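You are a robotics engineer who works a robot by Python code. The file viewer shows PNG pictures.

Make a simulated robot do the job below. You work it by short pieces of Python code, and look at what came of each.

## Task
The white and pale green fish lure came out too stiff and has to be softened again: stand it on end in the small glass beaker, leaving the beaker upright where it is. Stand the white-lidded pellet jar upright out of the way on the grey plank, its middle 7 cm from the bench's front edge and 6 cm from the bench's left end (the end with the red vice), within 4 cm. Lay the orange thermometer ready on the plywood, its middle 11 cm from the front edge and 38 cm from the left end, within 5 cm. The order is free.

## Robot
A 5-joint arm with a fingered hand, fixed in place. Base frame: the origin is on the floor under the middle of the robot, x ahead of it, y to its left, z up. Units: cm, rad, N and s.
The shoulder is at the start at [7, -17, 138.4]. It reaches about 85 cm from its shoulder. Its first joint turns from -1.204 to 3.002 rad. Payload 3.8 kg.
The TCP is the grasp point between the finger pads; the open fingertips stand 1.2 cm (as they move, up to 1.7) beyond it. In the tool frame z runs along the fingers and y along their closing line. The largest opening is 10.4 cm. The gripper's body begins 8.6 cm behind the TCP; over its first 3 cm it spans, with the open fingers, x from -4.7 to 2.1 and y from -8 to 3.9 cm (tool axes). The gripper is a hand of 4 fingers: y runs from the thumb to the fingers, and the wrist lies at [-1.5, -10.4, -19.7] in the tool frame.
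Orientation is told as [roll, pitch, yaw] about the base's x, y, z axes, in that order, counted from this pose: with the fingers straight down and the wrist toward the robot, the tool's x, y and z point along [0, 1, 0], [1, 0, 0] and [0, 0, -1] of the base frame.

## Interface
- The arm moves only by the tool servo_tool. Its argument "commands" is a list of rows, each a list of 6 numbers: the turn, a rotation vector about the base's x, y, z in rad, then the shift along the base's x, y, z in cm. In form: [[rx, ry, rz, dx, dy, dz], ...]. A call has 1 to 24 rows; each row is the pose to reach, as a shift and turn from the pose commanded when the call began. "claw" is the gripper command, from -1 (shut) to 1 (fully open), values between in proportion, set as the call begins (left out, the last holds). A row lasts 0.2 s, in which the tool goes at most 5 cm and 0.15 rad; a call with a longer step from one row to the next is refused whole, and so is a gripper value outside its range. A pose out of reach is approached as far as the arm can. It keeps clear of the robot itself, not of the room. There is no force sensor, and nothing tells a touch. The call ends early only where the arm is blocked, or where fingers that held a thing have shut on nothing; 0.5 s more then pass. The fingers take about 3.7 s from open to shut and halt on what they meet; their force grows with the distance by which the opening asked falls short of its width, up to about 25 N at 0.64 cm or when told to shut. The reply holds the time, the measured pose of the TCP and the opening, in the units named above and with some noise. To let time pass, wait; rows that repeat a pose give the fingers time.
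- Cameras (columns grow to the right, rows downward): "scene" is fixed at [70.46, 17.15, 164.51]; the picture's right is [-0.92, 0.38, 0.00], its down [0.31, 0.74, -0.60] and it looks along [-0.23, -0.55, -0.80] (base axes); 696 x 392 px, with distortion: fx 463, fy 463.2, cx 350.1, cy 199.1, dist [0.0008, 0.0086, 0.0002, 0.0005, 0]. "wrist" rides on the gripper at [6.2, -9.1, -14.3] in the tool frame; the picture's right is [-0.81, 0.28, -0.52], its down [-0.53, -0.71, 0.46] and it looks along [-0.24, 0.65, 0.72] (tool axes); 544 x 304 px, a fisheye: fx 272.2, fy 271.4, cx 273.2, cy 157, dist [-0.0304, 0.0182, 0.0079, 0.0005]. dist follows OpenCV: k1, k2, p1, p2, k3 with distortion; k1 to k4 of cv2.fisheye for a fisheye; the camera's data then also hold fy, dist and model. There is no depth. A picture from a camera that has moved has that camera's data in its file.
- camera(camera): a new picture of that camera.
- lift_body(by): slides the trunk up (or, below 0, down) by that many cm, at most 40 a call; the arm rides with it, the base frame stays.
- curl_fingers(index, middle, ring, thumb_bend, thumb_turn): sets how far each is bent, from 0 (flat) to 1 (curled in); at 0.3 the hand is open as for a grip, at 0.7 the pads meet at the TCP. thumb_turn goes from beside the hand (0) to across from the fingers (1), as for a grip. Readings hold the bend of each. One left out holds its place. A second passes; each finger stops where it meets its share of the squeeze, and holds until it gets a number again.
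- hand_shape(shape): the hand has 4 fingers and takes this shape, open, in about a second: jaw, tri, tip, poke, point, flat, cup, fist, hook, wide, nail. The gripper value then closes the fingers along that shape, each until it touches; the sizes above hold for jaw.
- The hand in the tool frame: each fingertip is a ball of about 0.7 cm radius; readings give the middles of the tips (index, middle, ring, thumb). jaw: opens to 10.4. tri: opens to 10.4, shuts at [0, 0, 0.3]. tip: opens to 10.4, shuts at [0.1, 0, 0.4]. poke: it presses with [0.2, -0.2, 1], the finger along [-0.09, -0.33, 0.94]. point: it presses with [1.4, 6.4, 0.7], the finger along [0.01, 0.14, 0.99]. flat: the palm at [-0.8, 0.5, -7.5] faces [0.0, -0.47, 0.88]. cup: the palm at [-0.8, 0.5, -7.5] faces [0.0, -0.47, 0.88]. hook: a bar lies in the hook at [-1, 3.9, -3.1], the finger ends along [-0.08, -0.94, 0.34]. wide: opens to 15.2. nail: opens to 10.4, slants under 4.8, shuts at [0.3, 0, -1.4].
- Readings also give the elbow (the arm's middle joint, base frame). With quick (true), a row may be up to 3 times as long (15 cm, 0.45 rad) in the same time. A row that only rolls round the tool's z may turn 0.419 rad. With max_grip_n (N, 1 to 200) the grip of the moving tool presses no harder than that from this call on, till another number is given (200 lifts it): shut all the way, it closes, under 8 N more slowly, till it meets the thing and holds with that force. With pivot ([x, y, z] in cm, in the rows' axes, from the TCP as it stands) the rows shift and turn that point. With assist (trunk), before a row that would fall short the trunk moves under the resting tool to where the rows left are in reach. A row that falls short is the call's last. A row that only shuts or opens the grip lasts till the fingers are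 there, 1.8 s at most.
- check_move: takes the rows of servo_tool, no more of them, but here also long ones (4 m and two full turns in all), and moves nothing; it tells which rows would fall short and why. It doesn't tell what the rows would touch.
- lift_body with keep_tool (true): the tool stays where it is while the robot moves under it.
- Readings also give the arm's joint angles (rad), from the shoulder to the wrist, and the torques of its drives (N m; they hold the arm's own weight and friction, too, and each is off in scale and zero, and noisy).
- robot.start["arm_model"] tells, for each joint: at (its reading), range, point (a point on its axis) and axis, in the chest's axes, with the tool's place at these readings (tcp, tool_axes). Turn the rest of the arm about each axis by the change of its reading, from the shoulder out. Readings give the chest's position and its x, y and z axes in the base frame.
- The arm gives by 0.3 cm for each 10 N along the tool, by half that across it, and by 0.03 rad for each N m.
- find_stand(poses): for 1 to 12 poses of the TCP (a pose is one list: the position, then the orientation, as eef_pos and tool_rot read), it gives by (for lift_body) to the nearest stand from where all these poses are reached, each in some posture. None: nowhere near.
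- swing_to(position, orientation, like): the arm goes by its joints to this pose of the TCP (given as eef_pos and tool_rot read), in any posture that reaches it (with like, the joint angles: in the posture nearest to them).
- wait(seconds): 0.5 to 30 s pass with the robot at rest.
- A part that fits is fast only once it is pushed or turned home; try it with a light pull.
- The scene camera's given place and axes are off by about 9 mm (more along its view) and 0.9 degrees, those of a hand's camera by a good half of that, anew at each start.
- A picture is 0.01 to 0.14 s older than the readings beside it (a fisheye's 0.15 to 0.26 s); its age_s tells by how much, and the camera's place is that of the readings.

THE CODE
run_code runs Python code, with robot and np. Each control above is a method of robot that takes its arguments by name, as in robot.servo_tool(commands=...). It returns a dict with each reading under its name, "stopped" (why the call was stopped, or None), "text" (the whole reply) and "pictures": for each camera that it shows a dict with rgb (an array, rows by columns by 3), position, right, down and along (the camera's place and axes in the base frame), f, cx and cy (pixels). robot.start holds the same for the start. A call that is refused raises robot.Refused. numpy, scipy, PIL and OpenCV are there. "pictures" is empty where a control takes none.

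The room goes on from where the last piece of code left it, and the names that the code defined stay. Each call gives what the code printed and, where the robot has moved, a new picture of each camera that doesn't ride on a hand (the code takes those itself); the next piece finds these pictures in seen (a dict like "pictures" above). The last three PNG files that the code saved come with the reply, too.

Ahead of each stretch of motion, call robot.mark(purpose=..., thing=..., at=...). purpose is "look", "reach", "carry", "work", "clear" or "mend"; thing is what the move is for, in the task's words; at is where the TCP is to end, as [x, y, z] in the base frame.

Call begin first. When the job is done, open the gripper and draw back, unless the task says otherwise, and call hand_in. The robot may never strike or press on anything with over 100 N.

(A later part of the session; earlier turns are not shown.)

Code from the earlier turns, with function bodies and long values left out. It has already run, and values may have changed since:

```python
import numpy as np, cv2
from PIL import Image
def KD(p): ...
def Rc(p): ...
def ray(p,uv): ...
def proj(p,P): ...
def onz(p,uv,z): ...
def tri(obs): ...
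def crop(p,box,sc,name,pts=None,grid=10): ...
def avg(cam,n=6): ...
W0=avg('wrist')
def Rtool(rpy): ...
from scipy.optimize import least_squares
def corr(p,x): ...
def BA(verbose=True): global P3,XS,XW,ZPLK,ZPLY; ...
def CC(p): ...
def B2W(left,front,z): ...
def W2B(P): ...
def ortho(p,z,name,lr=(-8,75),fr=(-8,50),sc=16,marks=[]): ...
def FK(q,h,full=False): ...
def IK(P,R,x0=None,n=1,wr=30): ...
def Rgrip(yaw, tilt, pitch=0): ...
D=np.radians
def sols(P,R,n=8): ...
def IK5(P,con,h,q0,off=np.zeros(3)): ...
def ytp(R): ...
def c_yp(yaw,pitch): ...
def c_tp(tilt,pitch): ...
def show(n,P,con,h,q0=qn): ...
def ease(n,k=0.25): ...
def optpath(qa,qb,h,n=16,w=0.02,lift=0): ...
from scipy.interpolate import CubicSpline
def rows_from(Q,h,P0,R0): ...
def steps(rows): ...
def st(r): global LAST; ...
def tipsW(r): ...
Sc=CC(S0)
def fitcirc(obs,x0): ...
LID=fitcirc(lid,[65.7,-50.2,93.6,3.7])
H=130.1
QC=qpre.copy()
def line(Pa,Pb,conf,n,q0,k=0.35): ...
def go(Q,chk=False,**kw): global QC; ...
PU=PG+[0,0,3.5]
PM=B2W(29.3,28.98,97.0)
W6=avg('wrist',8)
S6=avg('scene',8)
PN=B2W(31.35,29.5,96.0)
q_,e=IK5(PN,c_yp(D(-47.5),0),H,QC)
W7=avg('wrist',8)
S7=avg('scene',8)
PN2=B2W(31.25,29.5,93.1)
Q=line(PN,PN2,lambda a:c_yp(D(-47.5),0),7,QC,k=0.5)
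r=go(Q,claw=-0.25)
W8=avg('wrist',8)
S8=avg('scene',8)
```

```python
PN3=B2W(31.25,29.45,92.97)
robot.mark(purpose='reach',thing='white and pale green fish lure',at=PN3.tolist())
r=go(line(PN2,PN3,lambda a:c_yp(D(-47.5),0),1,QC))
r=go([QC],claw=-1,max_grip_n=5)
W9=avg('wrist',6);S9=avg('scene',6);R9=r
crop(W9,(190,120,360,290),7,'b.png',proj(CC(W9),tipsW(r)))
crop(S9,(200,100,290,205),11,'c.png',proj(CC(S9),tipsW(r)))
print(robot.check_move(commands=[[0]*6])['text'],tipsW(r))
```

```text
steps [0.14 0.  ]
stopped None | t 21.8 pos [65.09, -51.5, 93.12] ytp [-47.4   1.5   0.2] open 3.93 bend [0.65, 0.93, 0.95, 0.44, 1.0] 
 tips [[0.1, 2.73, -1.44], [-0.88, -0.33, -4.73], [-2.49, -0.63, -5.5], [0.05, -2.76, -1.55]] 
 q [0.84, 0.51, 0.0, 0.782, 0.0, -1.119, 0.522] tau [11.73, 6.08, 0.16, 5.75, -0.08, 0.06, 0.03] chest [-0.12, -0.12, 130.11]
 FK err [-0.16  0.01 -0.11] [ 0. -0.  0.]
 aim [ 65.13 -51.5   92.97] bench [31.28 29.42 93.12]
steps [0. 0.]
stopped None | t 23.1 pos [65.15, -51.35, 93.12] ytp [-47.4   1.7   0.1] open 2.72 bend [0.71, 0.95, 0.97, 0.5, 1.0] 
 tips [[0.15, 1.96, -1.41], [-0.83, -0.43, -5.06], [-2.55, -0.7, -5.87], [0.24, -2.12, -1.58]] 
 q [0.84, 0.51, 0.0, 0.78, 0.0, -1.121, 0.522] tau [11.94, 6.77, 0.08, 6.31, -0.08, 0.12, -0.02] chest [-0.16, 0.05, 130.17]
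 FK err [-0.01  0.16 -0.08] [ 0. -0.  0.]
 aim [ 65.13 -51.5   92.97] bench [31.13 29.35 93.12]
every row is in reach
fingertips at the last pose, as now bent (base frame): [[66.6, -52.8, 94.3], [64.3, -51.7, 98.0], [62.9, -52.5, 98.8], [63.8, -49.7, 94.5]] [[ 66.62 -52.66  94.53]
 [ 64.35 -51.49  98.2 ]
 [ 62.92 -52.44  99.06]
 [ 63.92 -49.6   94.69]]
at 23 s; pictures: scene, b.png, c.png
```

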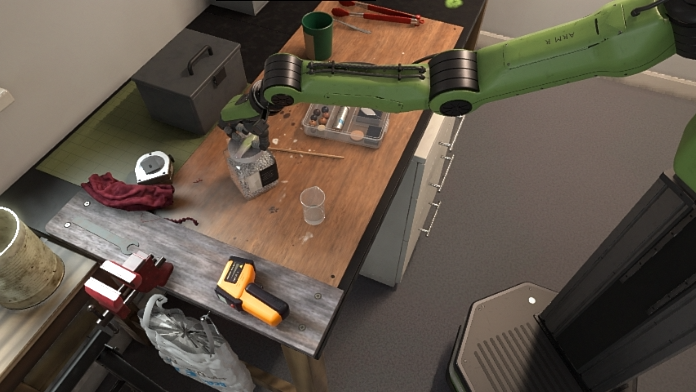

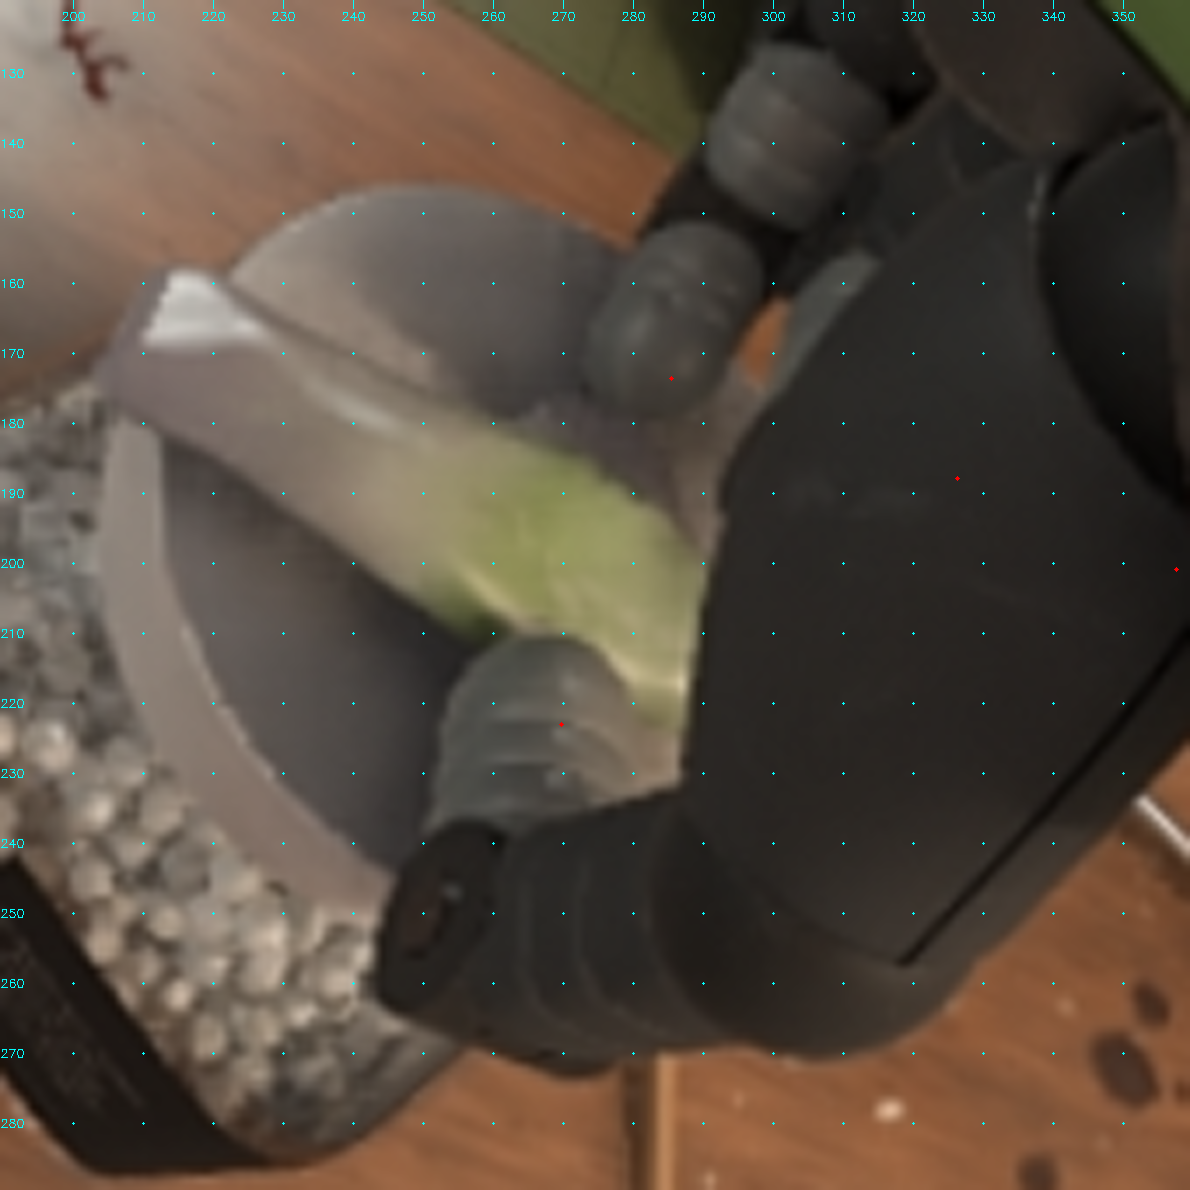

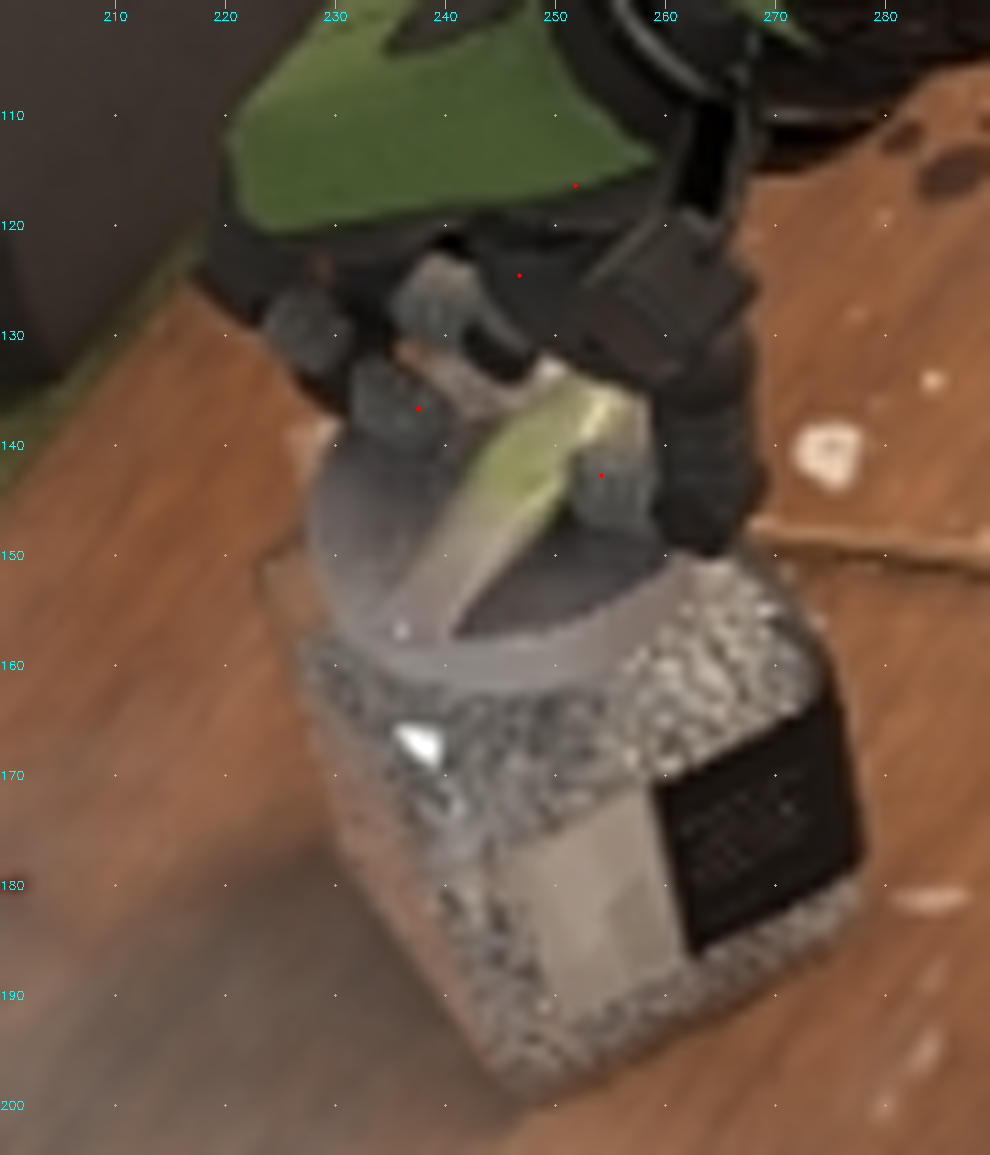

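```python
PU=PN3+[0,0,2.2]
robot.mark(purpose='carry',thing='white and pale green fish lure',at=PU.tolist())
r=go(line(PN3,PU,lambda a:c_yp(D(-47.5),0),6,QC,k=0.5))
WA=avg('wrist',6);SA=avg('scene',6);RA=r
crop(WA,(190,120,360,290),7,'b.png',proj(CC(WA),tipsW(r)))
crop(SA,(200,100,290,205),11,'c.png',proj(CC(SA),tipsW(r)))
```

```text
steps [0.55 0.  ]
stopped None | t 25.3 pos [64.96, -51.49, 94.95] ytp [-47.7   2.1   0. ] open 2.39 bend [0.71, 1.0, 1.0, 0.5, 1.0] 
 tips [[0.22, 1.94, -1.35], [-0.9, -0.3, -5.76], [-2.5, -0.55, -6.46], [0.2, -2.08, -1.55]] 
 q [0.841, 0.518, 0.0, 0.845, 0.0, -1.192, 0.517] tau [13.44, 8.72, -0.1, 7.85, -0.05, 0.46, 0.21] chest [0.03, -0.04, 130.17]
 FK err [-0.05 -0.06 -0.18] [ 0. -0.  0.]
 aim [ 65.13 -51.5   95.17] bench [31.36 29.32 94.95]
at 25 s; pictures: scene, b.png, c.png
```

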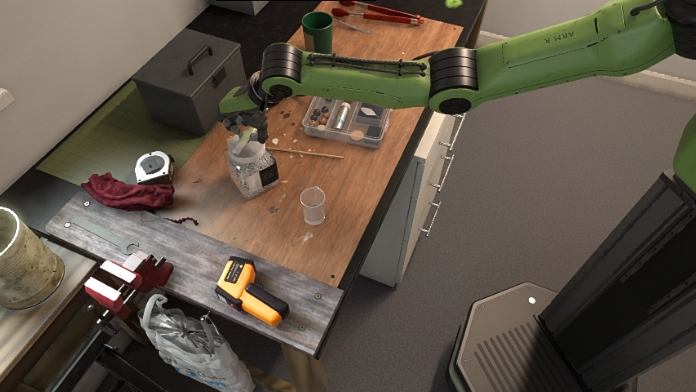

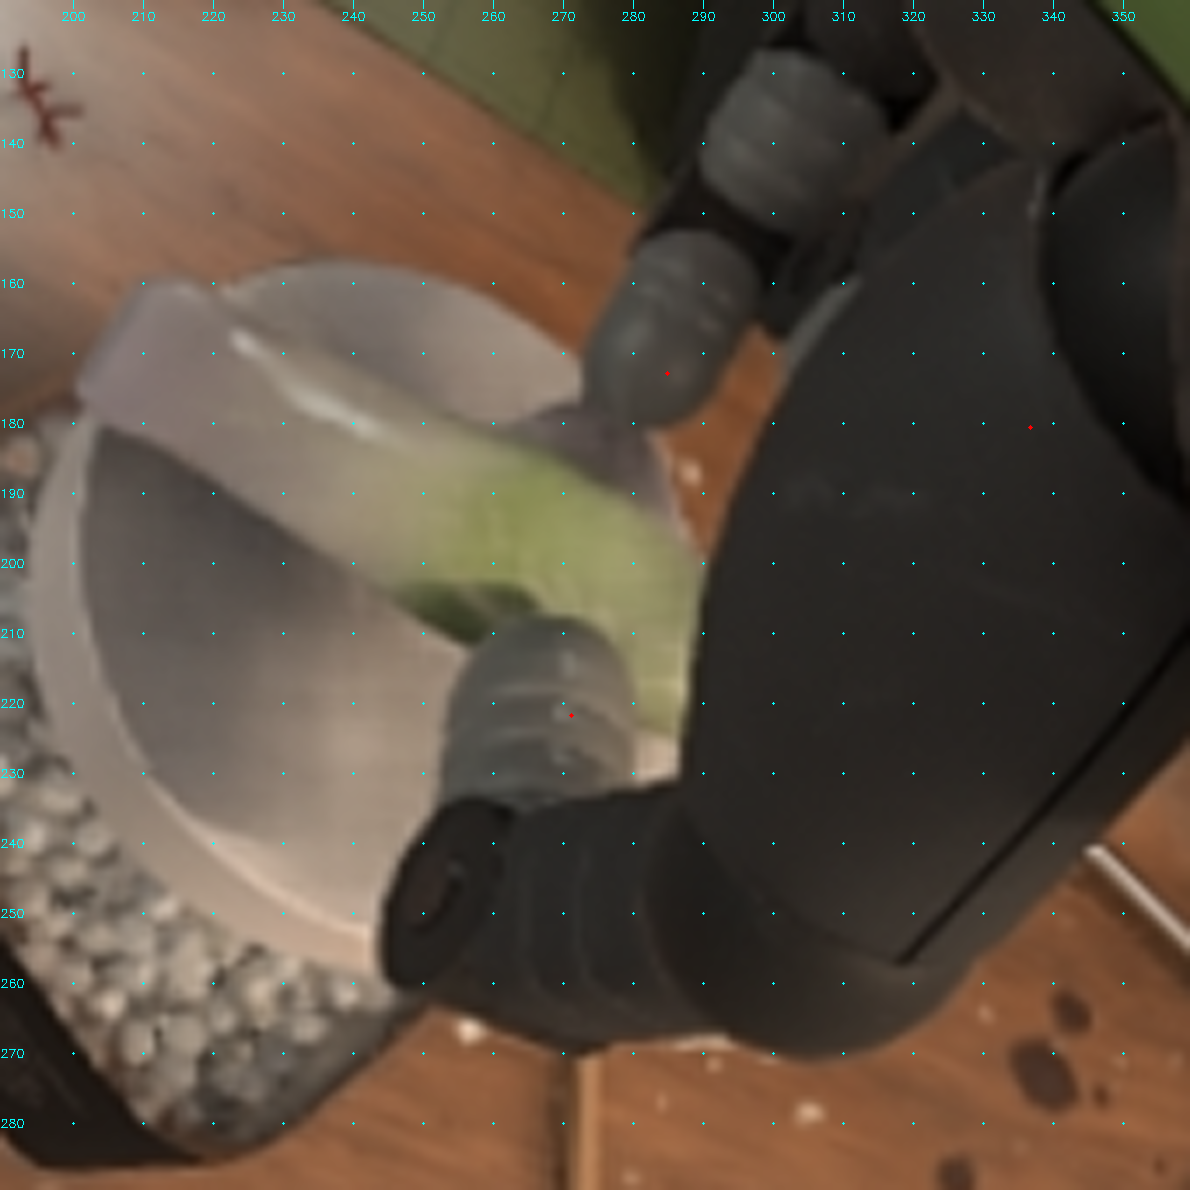

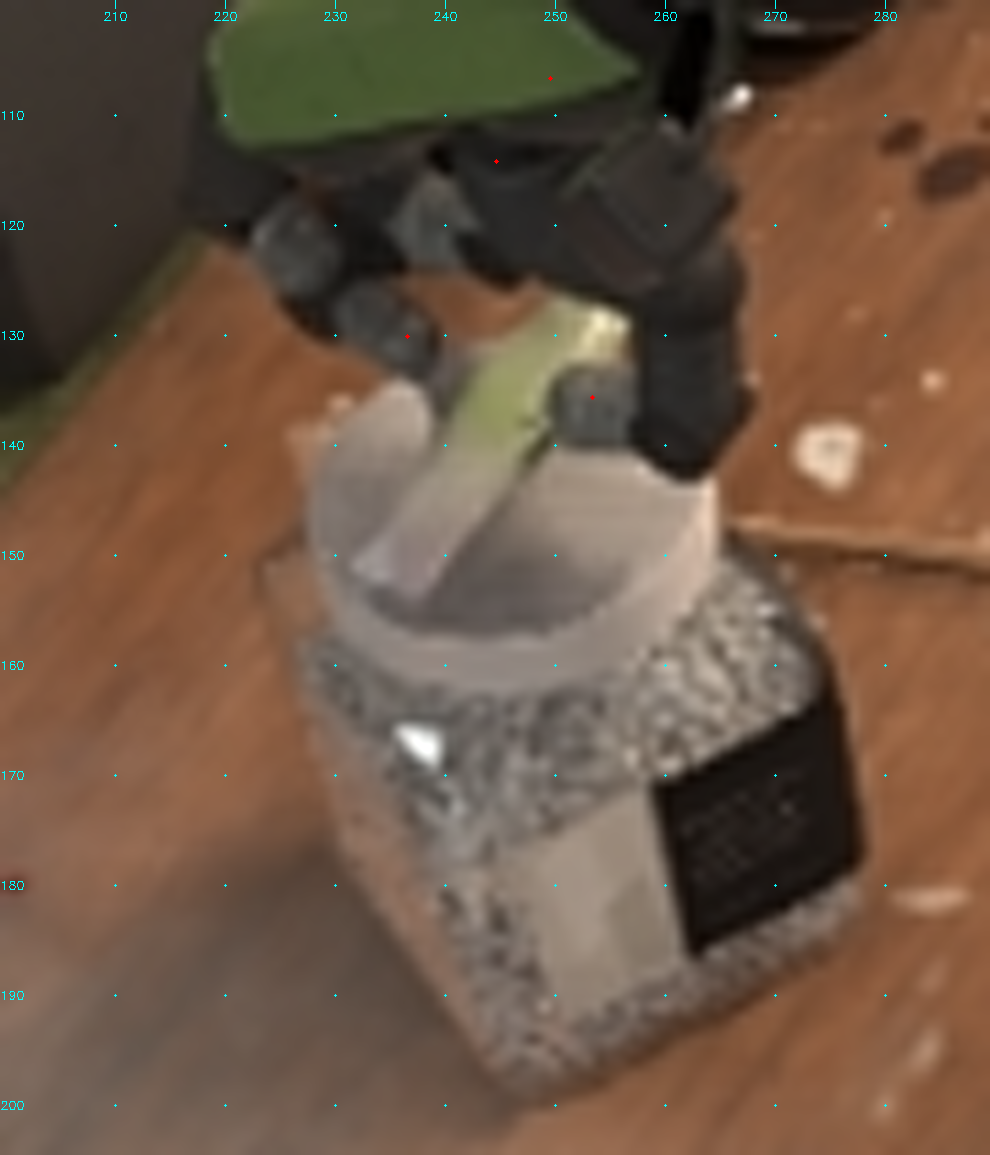

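```python
def toTool(X,r): return Rtool(r['tool_rot']).T@(np.array(X)-r['eef_pos'])
for n,o in {'tailfar':[(SA,(231.7,151)),(WA,(211,160))],'tailnear':[(SA,(238,154)),(WA,(200.5,176.5))]}.items():
    X,e=tri([(CC(p),uv) for p,uv in o]);print(n,toTool(X,RA),np.round(e,2), toTool(onz(CC(WA),o[1][1],96.05),RA))
rimS=[(300,198),(302,192.5),(307,188.3),(322,191),(324.3,196.5),(323,200.5),(319,205),(313,207),(306,205.7),(301.5,202.5)]
botS=[(304.3,218),(307,222),(314,224.5),(320,222.8),(324.3,217),(303.6,214),(324.5,213)]
botW=[(261,208),(262,215),(266,221),(271,223.5),(263,203)]
def fb(x):
    r=[np.linalg.norm(onz(Sc,uv,x[2])[:2]-x[:2])-x[3] for uv in rimS]
    r+=[np.linalg.norm(onz(Sc,uv,ZPLY+.1)[:2]-x[:2])-x[4] for uv in botS]
    r+=[np.linalg.norm(onz(CC(W0),uv,ZPLY+.1)[:2]-x[:2])-x[4] for uv in botW]
    return r
o=least_squares(fb,[56.4,-36.9,88.3,2.5,2.2]);BK=o.x;print(BK,W2B(BK[:3]),np.std(o.fun))
TAIL=np.array([5.25,-0.55,-1.2]);FIN=np.array([0.7,-0.05,-1.3])
CAM=np.array([6.2,-9.1,-14.3])
for t in (75,80,85):
    q,e=IK5(np.r_[BK[:2],BK[2]+1.2],c_tp(D(t),0),H,[0,.4,1.3,0,-1.1],off=FIN);p_,R_,pts=FK(q,H,True)
    print(t,e,q,p_,np.degrees(ytp(R_)),'cam',W2B(p_+R_@CAM),'wrist',W2B(pts[3]),'elbow',pts[2],'tail',p_+R_@TAIL-BK[:3])
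```

```text
tailfar [ 5.04 -0.04 -0.95] [0.03 0.03] [ 5.07 -0.31 -1.29]
tailnear [ 5.12 -1.5  -0.92] [0.03 0.03] [ 5.15 -1.68 -1.29]
[ 56.43 -36.7   88.64   2.44   2.15] [27.   12.82 88.64] 0.09081059779981629
75 1.6724931686258296e-13 [-0.05  0.46  1.62 -0.22 -0.94] [ 57.53 -37.64  90.18] [47.55 75.    0.  ] cam [36.71 -0.71 87.89] wrist [38.21 -3.89 96.74] elbow [  8.36 -32.09  99.59] tail [-1.14  0.36 -3.22]
80 1.7966329710016016e-13 [-0.07  0.46  1.58 -0.09 -1.  ] [ 57.54 -37.56  90.3 ] [50.46 80.   -0.  ] cam [37.36  0.02 86.68] wrist [39.1  -3.83 95.21] elbow [  7.99 -32.15  99.61] tail [-0.85  0.05 -3.3 ]
85 5.316756531740543e-14 [-0.07  0.46  1.52  0.05 -1.06] [ 57.54 -37.48  90.42] [52.89 85.    0.  ] cam [37.85  0.8  85.49] wrist [39.85 -3.7  93.64] elbow [  7.87 -32.07  99.56] tail [-0.54 -0.22 -3.34]
at 25 s; pictures: none, as the robot has not moved
```

```python
TAIL=np.array([5.1,-0.77,-0.93]);MID=np.array([2.0,-0.25,-1.17])
qa,e=IK5(np.r_[BK[:2],BK[2]+4.6],c_tp(D(80),0),H,[0,.4,1.3,0,-1.1],off=MID)
QP=optpath(QC,qa,H,w=0.08,lift=4.5)
Q2=CubicSpline(np.linspace(0,1,len(QP)),QP)(ease(24,0.25))
for q in Q2[::2].tolist()+[Q2[-1]]:
    p_,R_,pts=FK(q,H,True);print(np.round(q,2),np.degrees(ytp(R_)).round(0),'tcp',W2B(p_).round(1),'tail',W2B(p_+R_@TAIL).round(1),'cam',W2B(p_+R_@CAM).round(1),'elbow',pts[2].round(0))
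go(Q2,chk=True)
```

```text
[ 0.84  0.52  0.85 -1.19  0.5 ] [-47.   3.   0.] tcp [31.2 29.4 95.3] tail [26.1 28.8 96. ] cam [ 24.1  20.4 109.2] elbow [ 31. -34. 113.]
[ 0.78  0.52  0.97 -1.2   0.43] [-42.   5.   3.] tcp [30.9 28.9 96. ] tail [25.8 27.8 96.4] cam [ 24.1  18.6 109.1] elbow [ 30. -34. 111.]
[ 0.68  0.52  1.16 -1.2   0.32] [-33.  11.   8.] tcp [30.5 27.7 97.1] tail [25.6 25.9 97. ] cam [ 24.3  15.4 108.7] elbow [ 28. -34. 109.]
[ 0.56  0.53  1.36 -1.17  0.19] [-21.  18.  12.] tcp [30.  26.1 98.3] tail [25.6 23.5 97.5] cam [ 25.2  11.6 107.9] elbow [ 25. -34. 107.]
[ 0.45  0.55  1.52 -1.11  0.06] [-10.  26.  15.] tcp [29.6 24.4 99.1] tail [25.7 21.2 97.5] cam [ 26.5   8.2 106.5] elbow [ 22. -35. 105.]
[ 0.35  0.56  1.63 -1.02 -0.08] [ 2. 35. 16.] tcp [29.1 22.8 99.5] tail [26.  19.2 97.2] cam [ 28.2   5.5 104.7] elbow [ 20. -35. 104.]
[ 0.25  0.57  1.71 -0.91 -0.22] [13. 44. 16.] tcp [28.7 21.2 99.5] tail [26.4 17.6 96.5] cam [ 30.    3.5 102.6] elbow [ 17. -35. 103.]
[ 0.16  0.58  1.76 -0.77 -0.36] [24. 53. 14.] tcp [28.2 19.7 99.1] tail [26.7 16.2 95.5] cam [ 31.9   2.  100.4] elbow [ 15. -35. 103.]
[ 0.08  0.58  1.78 -0.63 -0.52] [34. 62. 10.] tcp [27.6 18.2 98.3] tail [27.  15.  94.2] cam [33.6  1.2 97.9] elbow [ 12. -35. 102.]
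[ 0.01  0.56  1.77 -0.47 -0.69] [42. 70.  6.] tcp [27.1 16.7 97.1] tail [27.2 14.  92.6] cam [35.2  0.6 95.3] elbow [ 10. -35. 101.]
[-0.04  0.54  1.75 -0.33 -0.83] [47. 76.  3.] tcp [26.7 15.3 95.9] tail [27.4 13.2 91.1] cam [36.4  0.3 92.9] elbow [  9. -35. 101.]
[-0.07  0.53  1.73 -0.25 -0.92] [50. 80.  0.] tcp [26.6 14.4 95.1] tail [27.5 12.6 90.3] cam [37.   0.1 91.6] elbow [  8. -34. 101.]
[-0.07  0.53  1.73 -0.24 -0.93] [50. 80.  0.] tcp [26.6 14.3 95. ] tail [27.5 12.6 90.1] cam [37.1  0.1 91.4] elbow [  8. -34. 101.]
steps [1.04 0.11]
every row is in reach
fingertips at the last pose, as now bent (base frame): [[57.8, -35.1, 95.0], [53.3, -34.2, 96.8], [52.9, -34.1, 98.5], [55.2, -38.1, 95.0]]
at 25 s; pictures: scene
```

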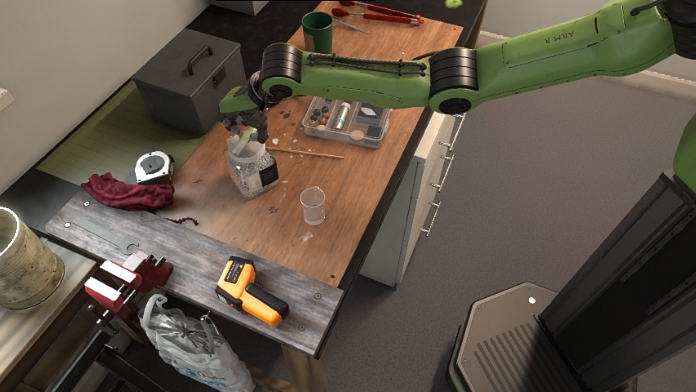

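```python
robot.mark(purpose='carry',thing='white and pale green fish lure',at=FK(qa,H)[0].tolist())
r=go(Q2)
WB=avg('wrist',6);SB=avg('scene',6);RB=r
def circ(c,z,rad,n=24): return [[c[0]+rad*np.cos(a),c[1]+rad*np.sin(a),z] for a in np.linspace(0,2*np.pi,n,endpoint=False)]
def toW(v,r): return np.array(r['eef_pos'])+Rtool(r['tool_rot'])@v
def ov(r): return circ(BK,BK[2],BK[3])+circ(BK,ZPLY+.1,BK[4],12)+[toW(TAIL,r)]+[BK[:3]]
crop(WB,(60,70,330,290),5,'b.png',proj(CC(WB),ov(r)))
crop(SB,(270,120,380,235),10,'c.png',proj(CC(SB),ov(r)))
```

```text
steps [1.04 0.11]
stopped None | t 30.6 pos [57.66, -37.33, 94.84] ytp [50.5 80.1  0.1] open 2.38 bend [0.71, 1.0, 1.0, 0.5, 1.0] 
 tips [[0.22, 1.94, -1.35], [-0.9, -0.3, -5.76], [-2.5, -0.55, -6.46], [0.2, -2.08, -1.55]] 
 q [-0.075, 0.525, 0.0, 1.724, 0.0, -0.225, -0.934] tau [5.53, 9.73, 0.39, 7.75, -0.04, 0.78, 0.21] chest [0.02, -0.04, 130.17]
 FK err [-0.05  0.11 -0.04] [-0. -0.  0.]
 aim [ 57.75 -37.47  95.01] bench [26.57 14.13 94.84]
at 31 s; pictures: scene, b.png, c.png
```

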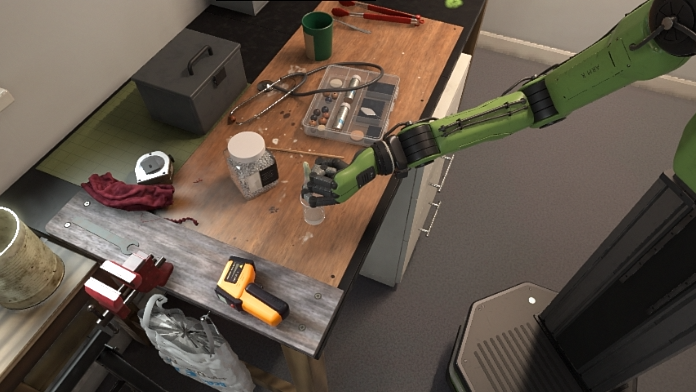

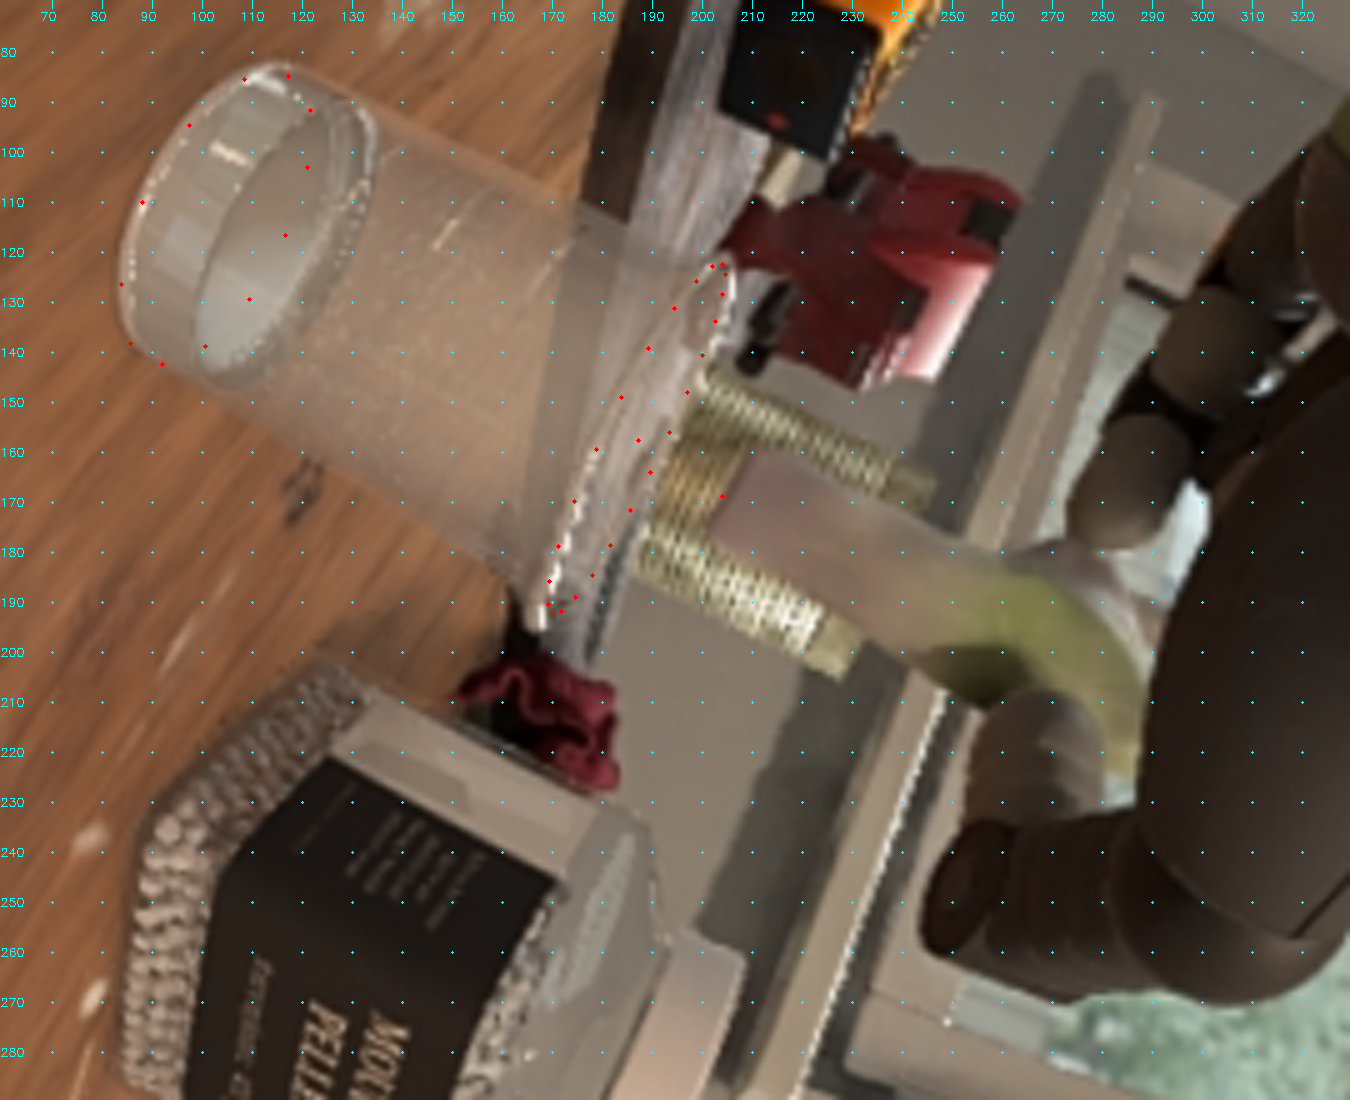

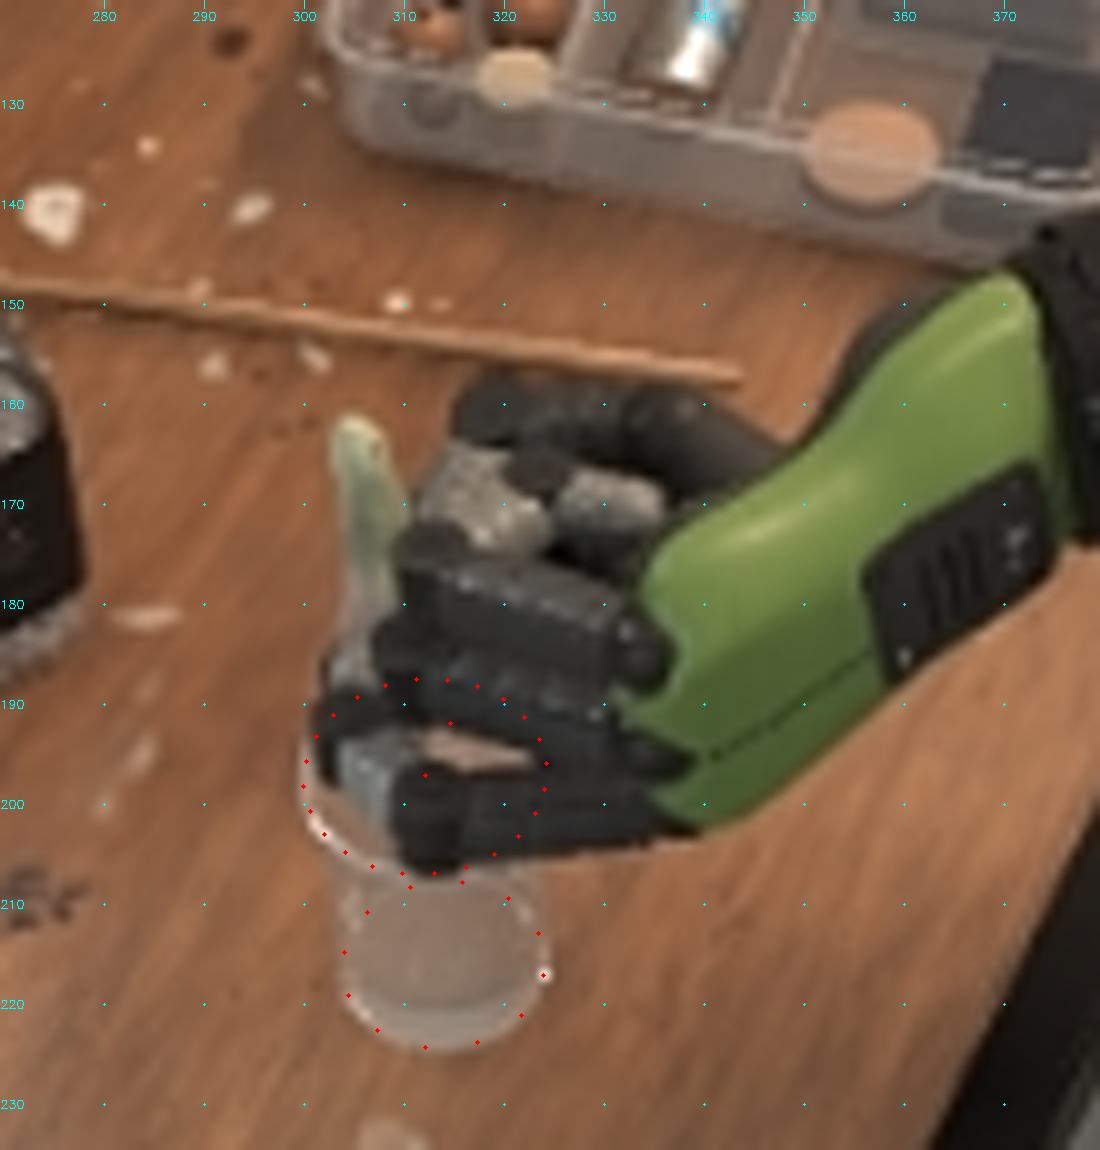

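```python
PA=FK(QC,H)[0];PD=PA+[0.0,0.0,-4.8]
robot.mark(purpose='carry',thing='white and pale green fish lure',at=PD.tolist())
r=go(line(PA,PD,lambda a:c_tp(D(80),0),9,QC,k=0.45))
WC=avg('wrist',6);SC_=avg('scene',6);RC=r
crop(WC,(90,70,330,290),5,'b.png',proj(CC(WC),ov(r)))
crop(SC_,(270,120,380,235),10,'c.png')
```

```text
steps [0.79 0.  ]
stopped None | t 32.7 pos [57.7, -37.44, 90.12] ytp [50.4 80.1  0.1] open 2.28 bend [0.72, 1.0, 1.0, 0.5, 1.0] 
 tips [[0.22, 1.79, -1.39], [-0.9, -0.3, -5.76], [-2.5, -0.55, -6.46], [0.26, -2.21, -1.39]] 
 q [-0.059, 0.454, 0.0, 1.564, 0.0, -0.077, -1.005] tau [4.9, 8.19, 0.54, 7.21, -0.1, 0.83, 0.01] chest [0.03, -0.03, 130.17]
 FK err [-0.06 -0.03 -0.13] [-0.  0. -0.]
 aim [ 57.75 -37.47  90.21] bench [26.62 14.23 90.12]
at 33 s; pictures: scene, b.png, c.png
```

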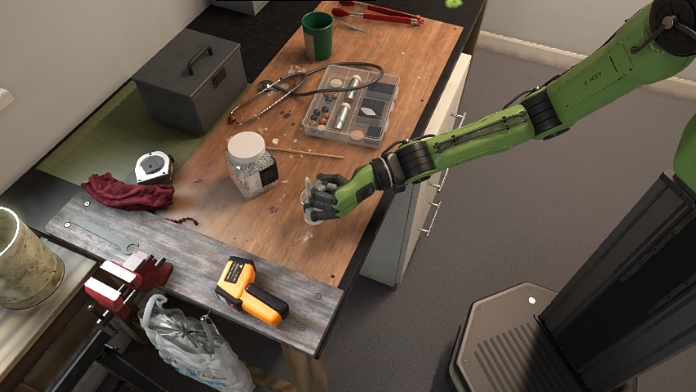

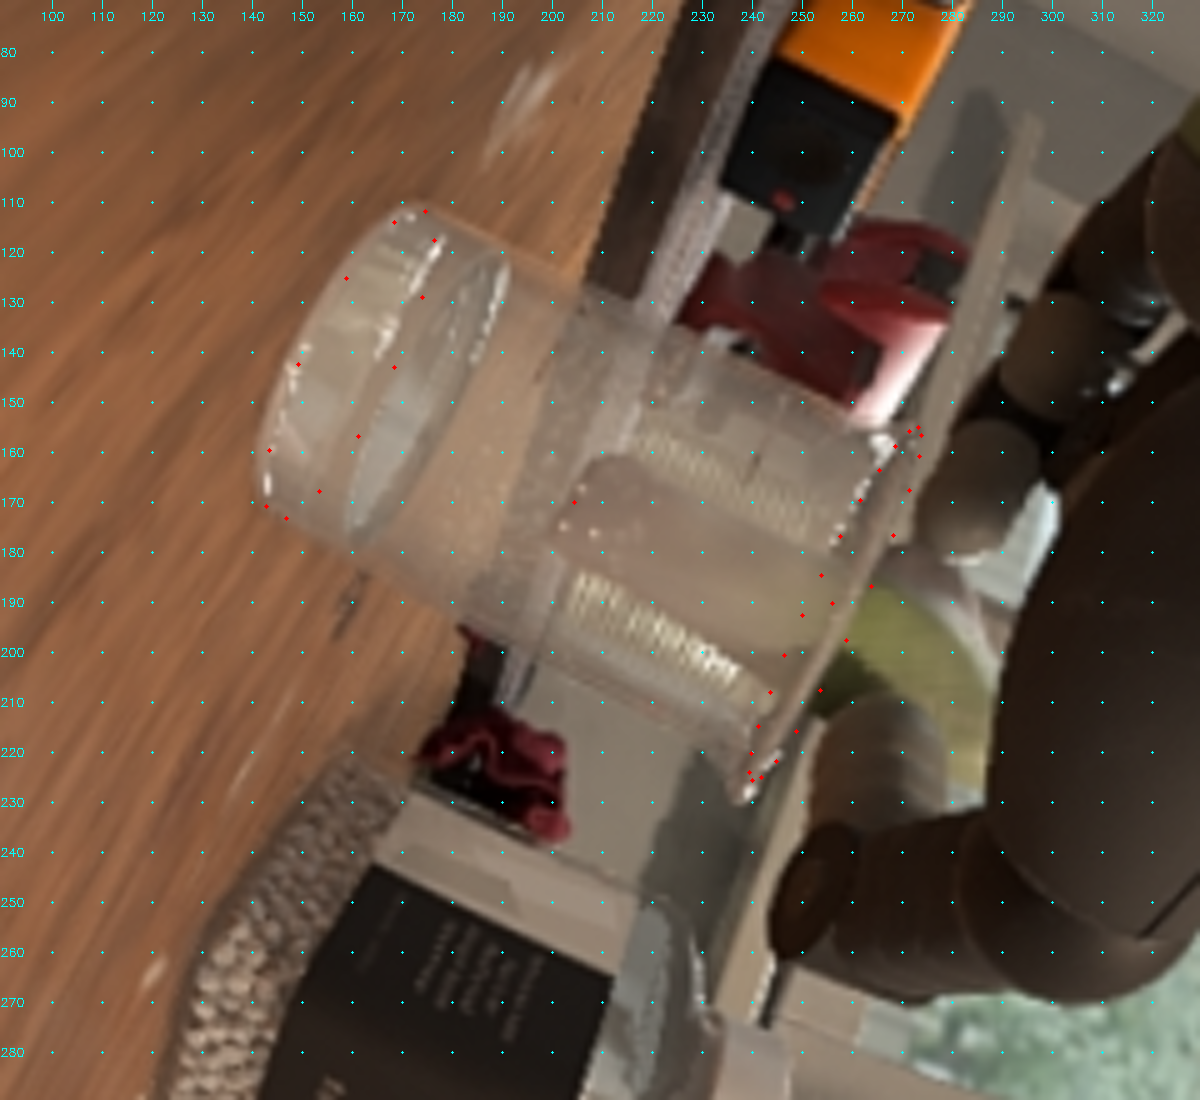

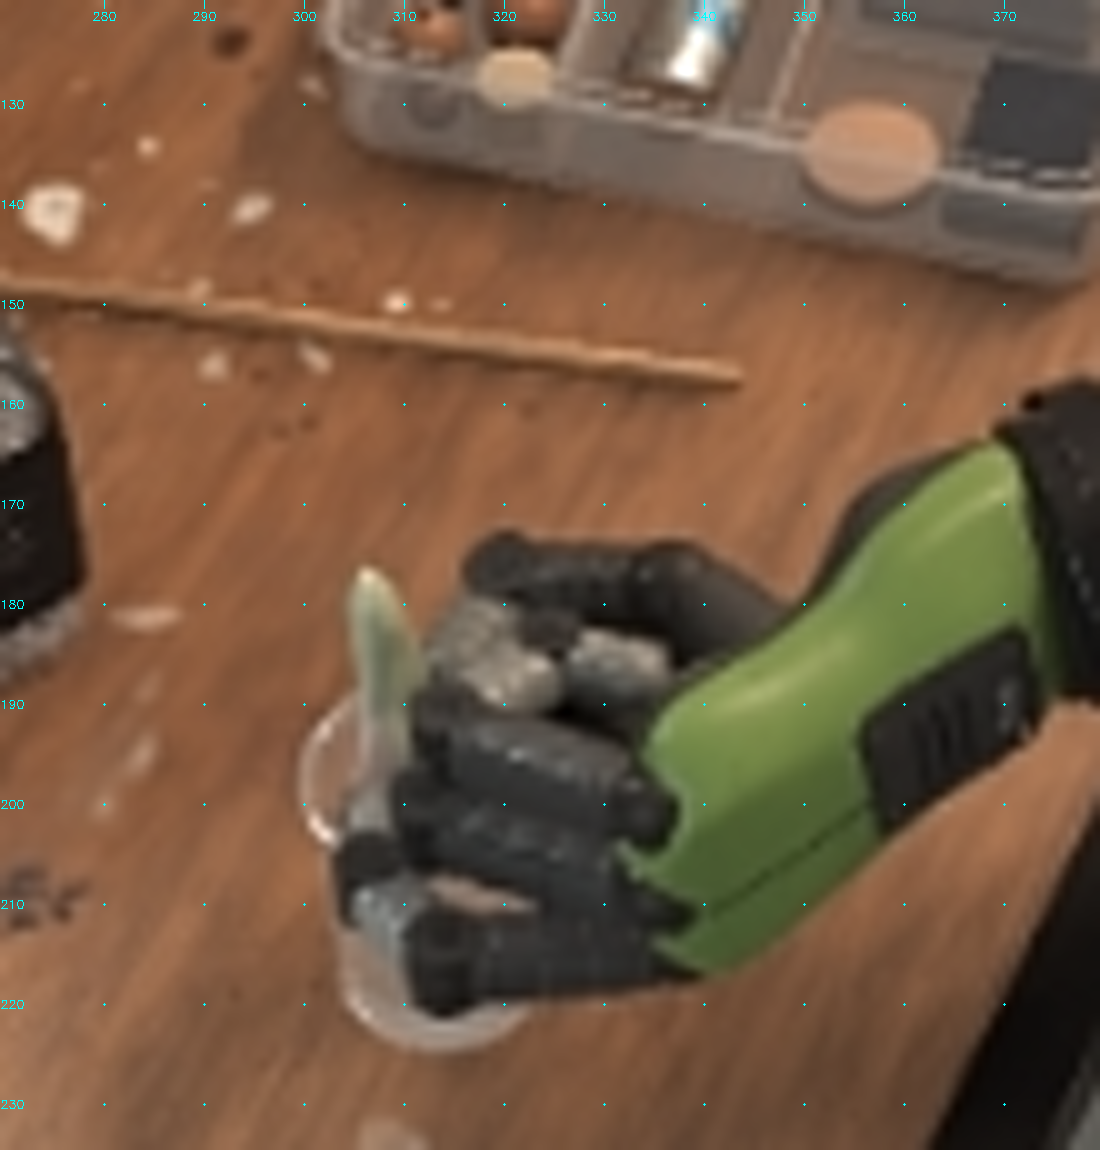

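```python
robot.mark(purpose='clear',thing='white and pale green fish lure',at=PD.tolist())
r=go([QC],claw=-0.12)
WD=avg('wrist',6);SD=avg('scene',6);RD=r
crop(WD,(90,70,330,290),5,'b.png',proj(CC(WD),ov(r)))
crop(SD,(270,120,380,235),10,'c.png')
Image.fromarray(WB['rgb']).resize((1632,912),Image.LANCZOS).save('a.png')
```

```text
steps [0. 0.]
stopped None | t 34.1 pos [57.67, -37.45, 90.11] ytp [50.4 80.1  0.1] open 4.72 bend [0.61, 0.93, 0.95, 0.4, 1.0] 
 tips [[0.08, 3.01, -1.26], [-0.91, -0.35, -4.81], [-2.56, -0.7, -5.56], [0.12, -3.08, -1.46]] 
 q [-0.059, 0.456, 0.0, 1.564, 0.0, -0.077, -1.005] tau [5.43, 8.47, 0.02, 8.02, -0.04, 0.76, 0.1] chest [0.02, -0.03, 130.17]
 FK err [-0.09  0.04 -0.18] [ 0.  0. -0.]
 aim [ 57.75 -37.47  90.21] bench [26.64 14.22 90.11]
at 34 s; pictures: scene, b.png, c.png, a.png
```

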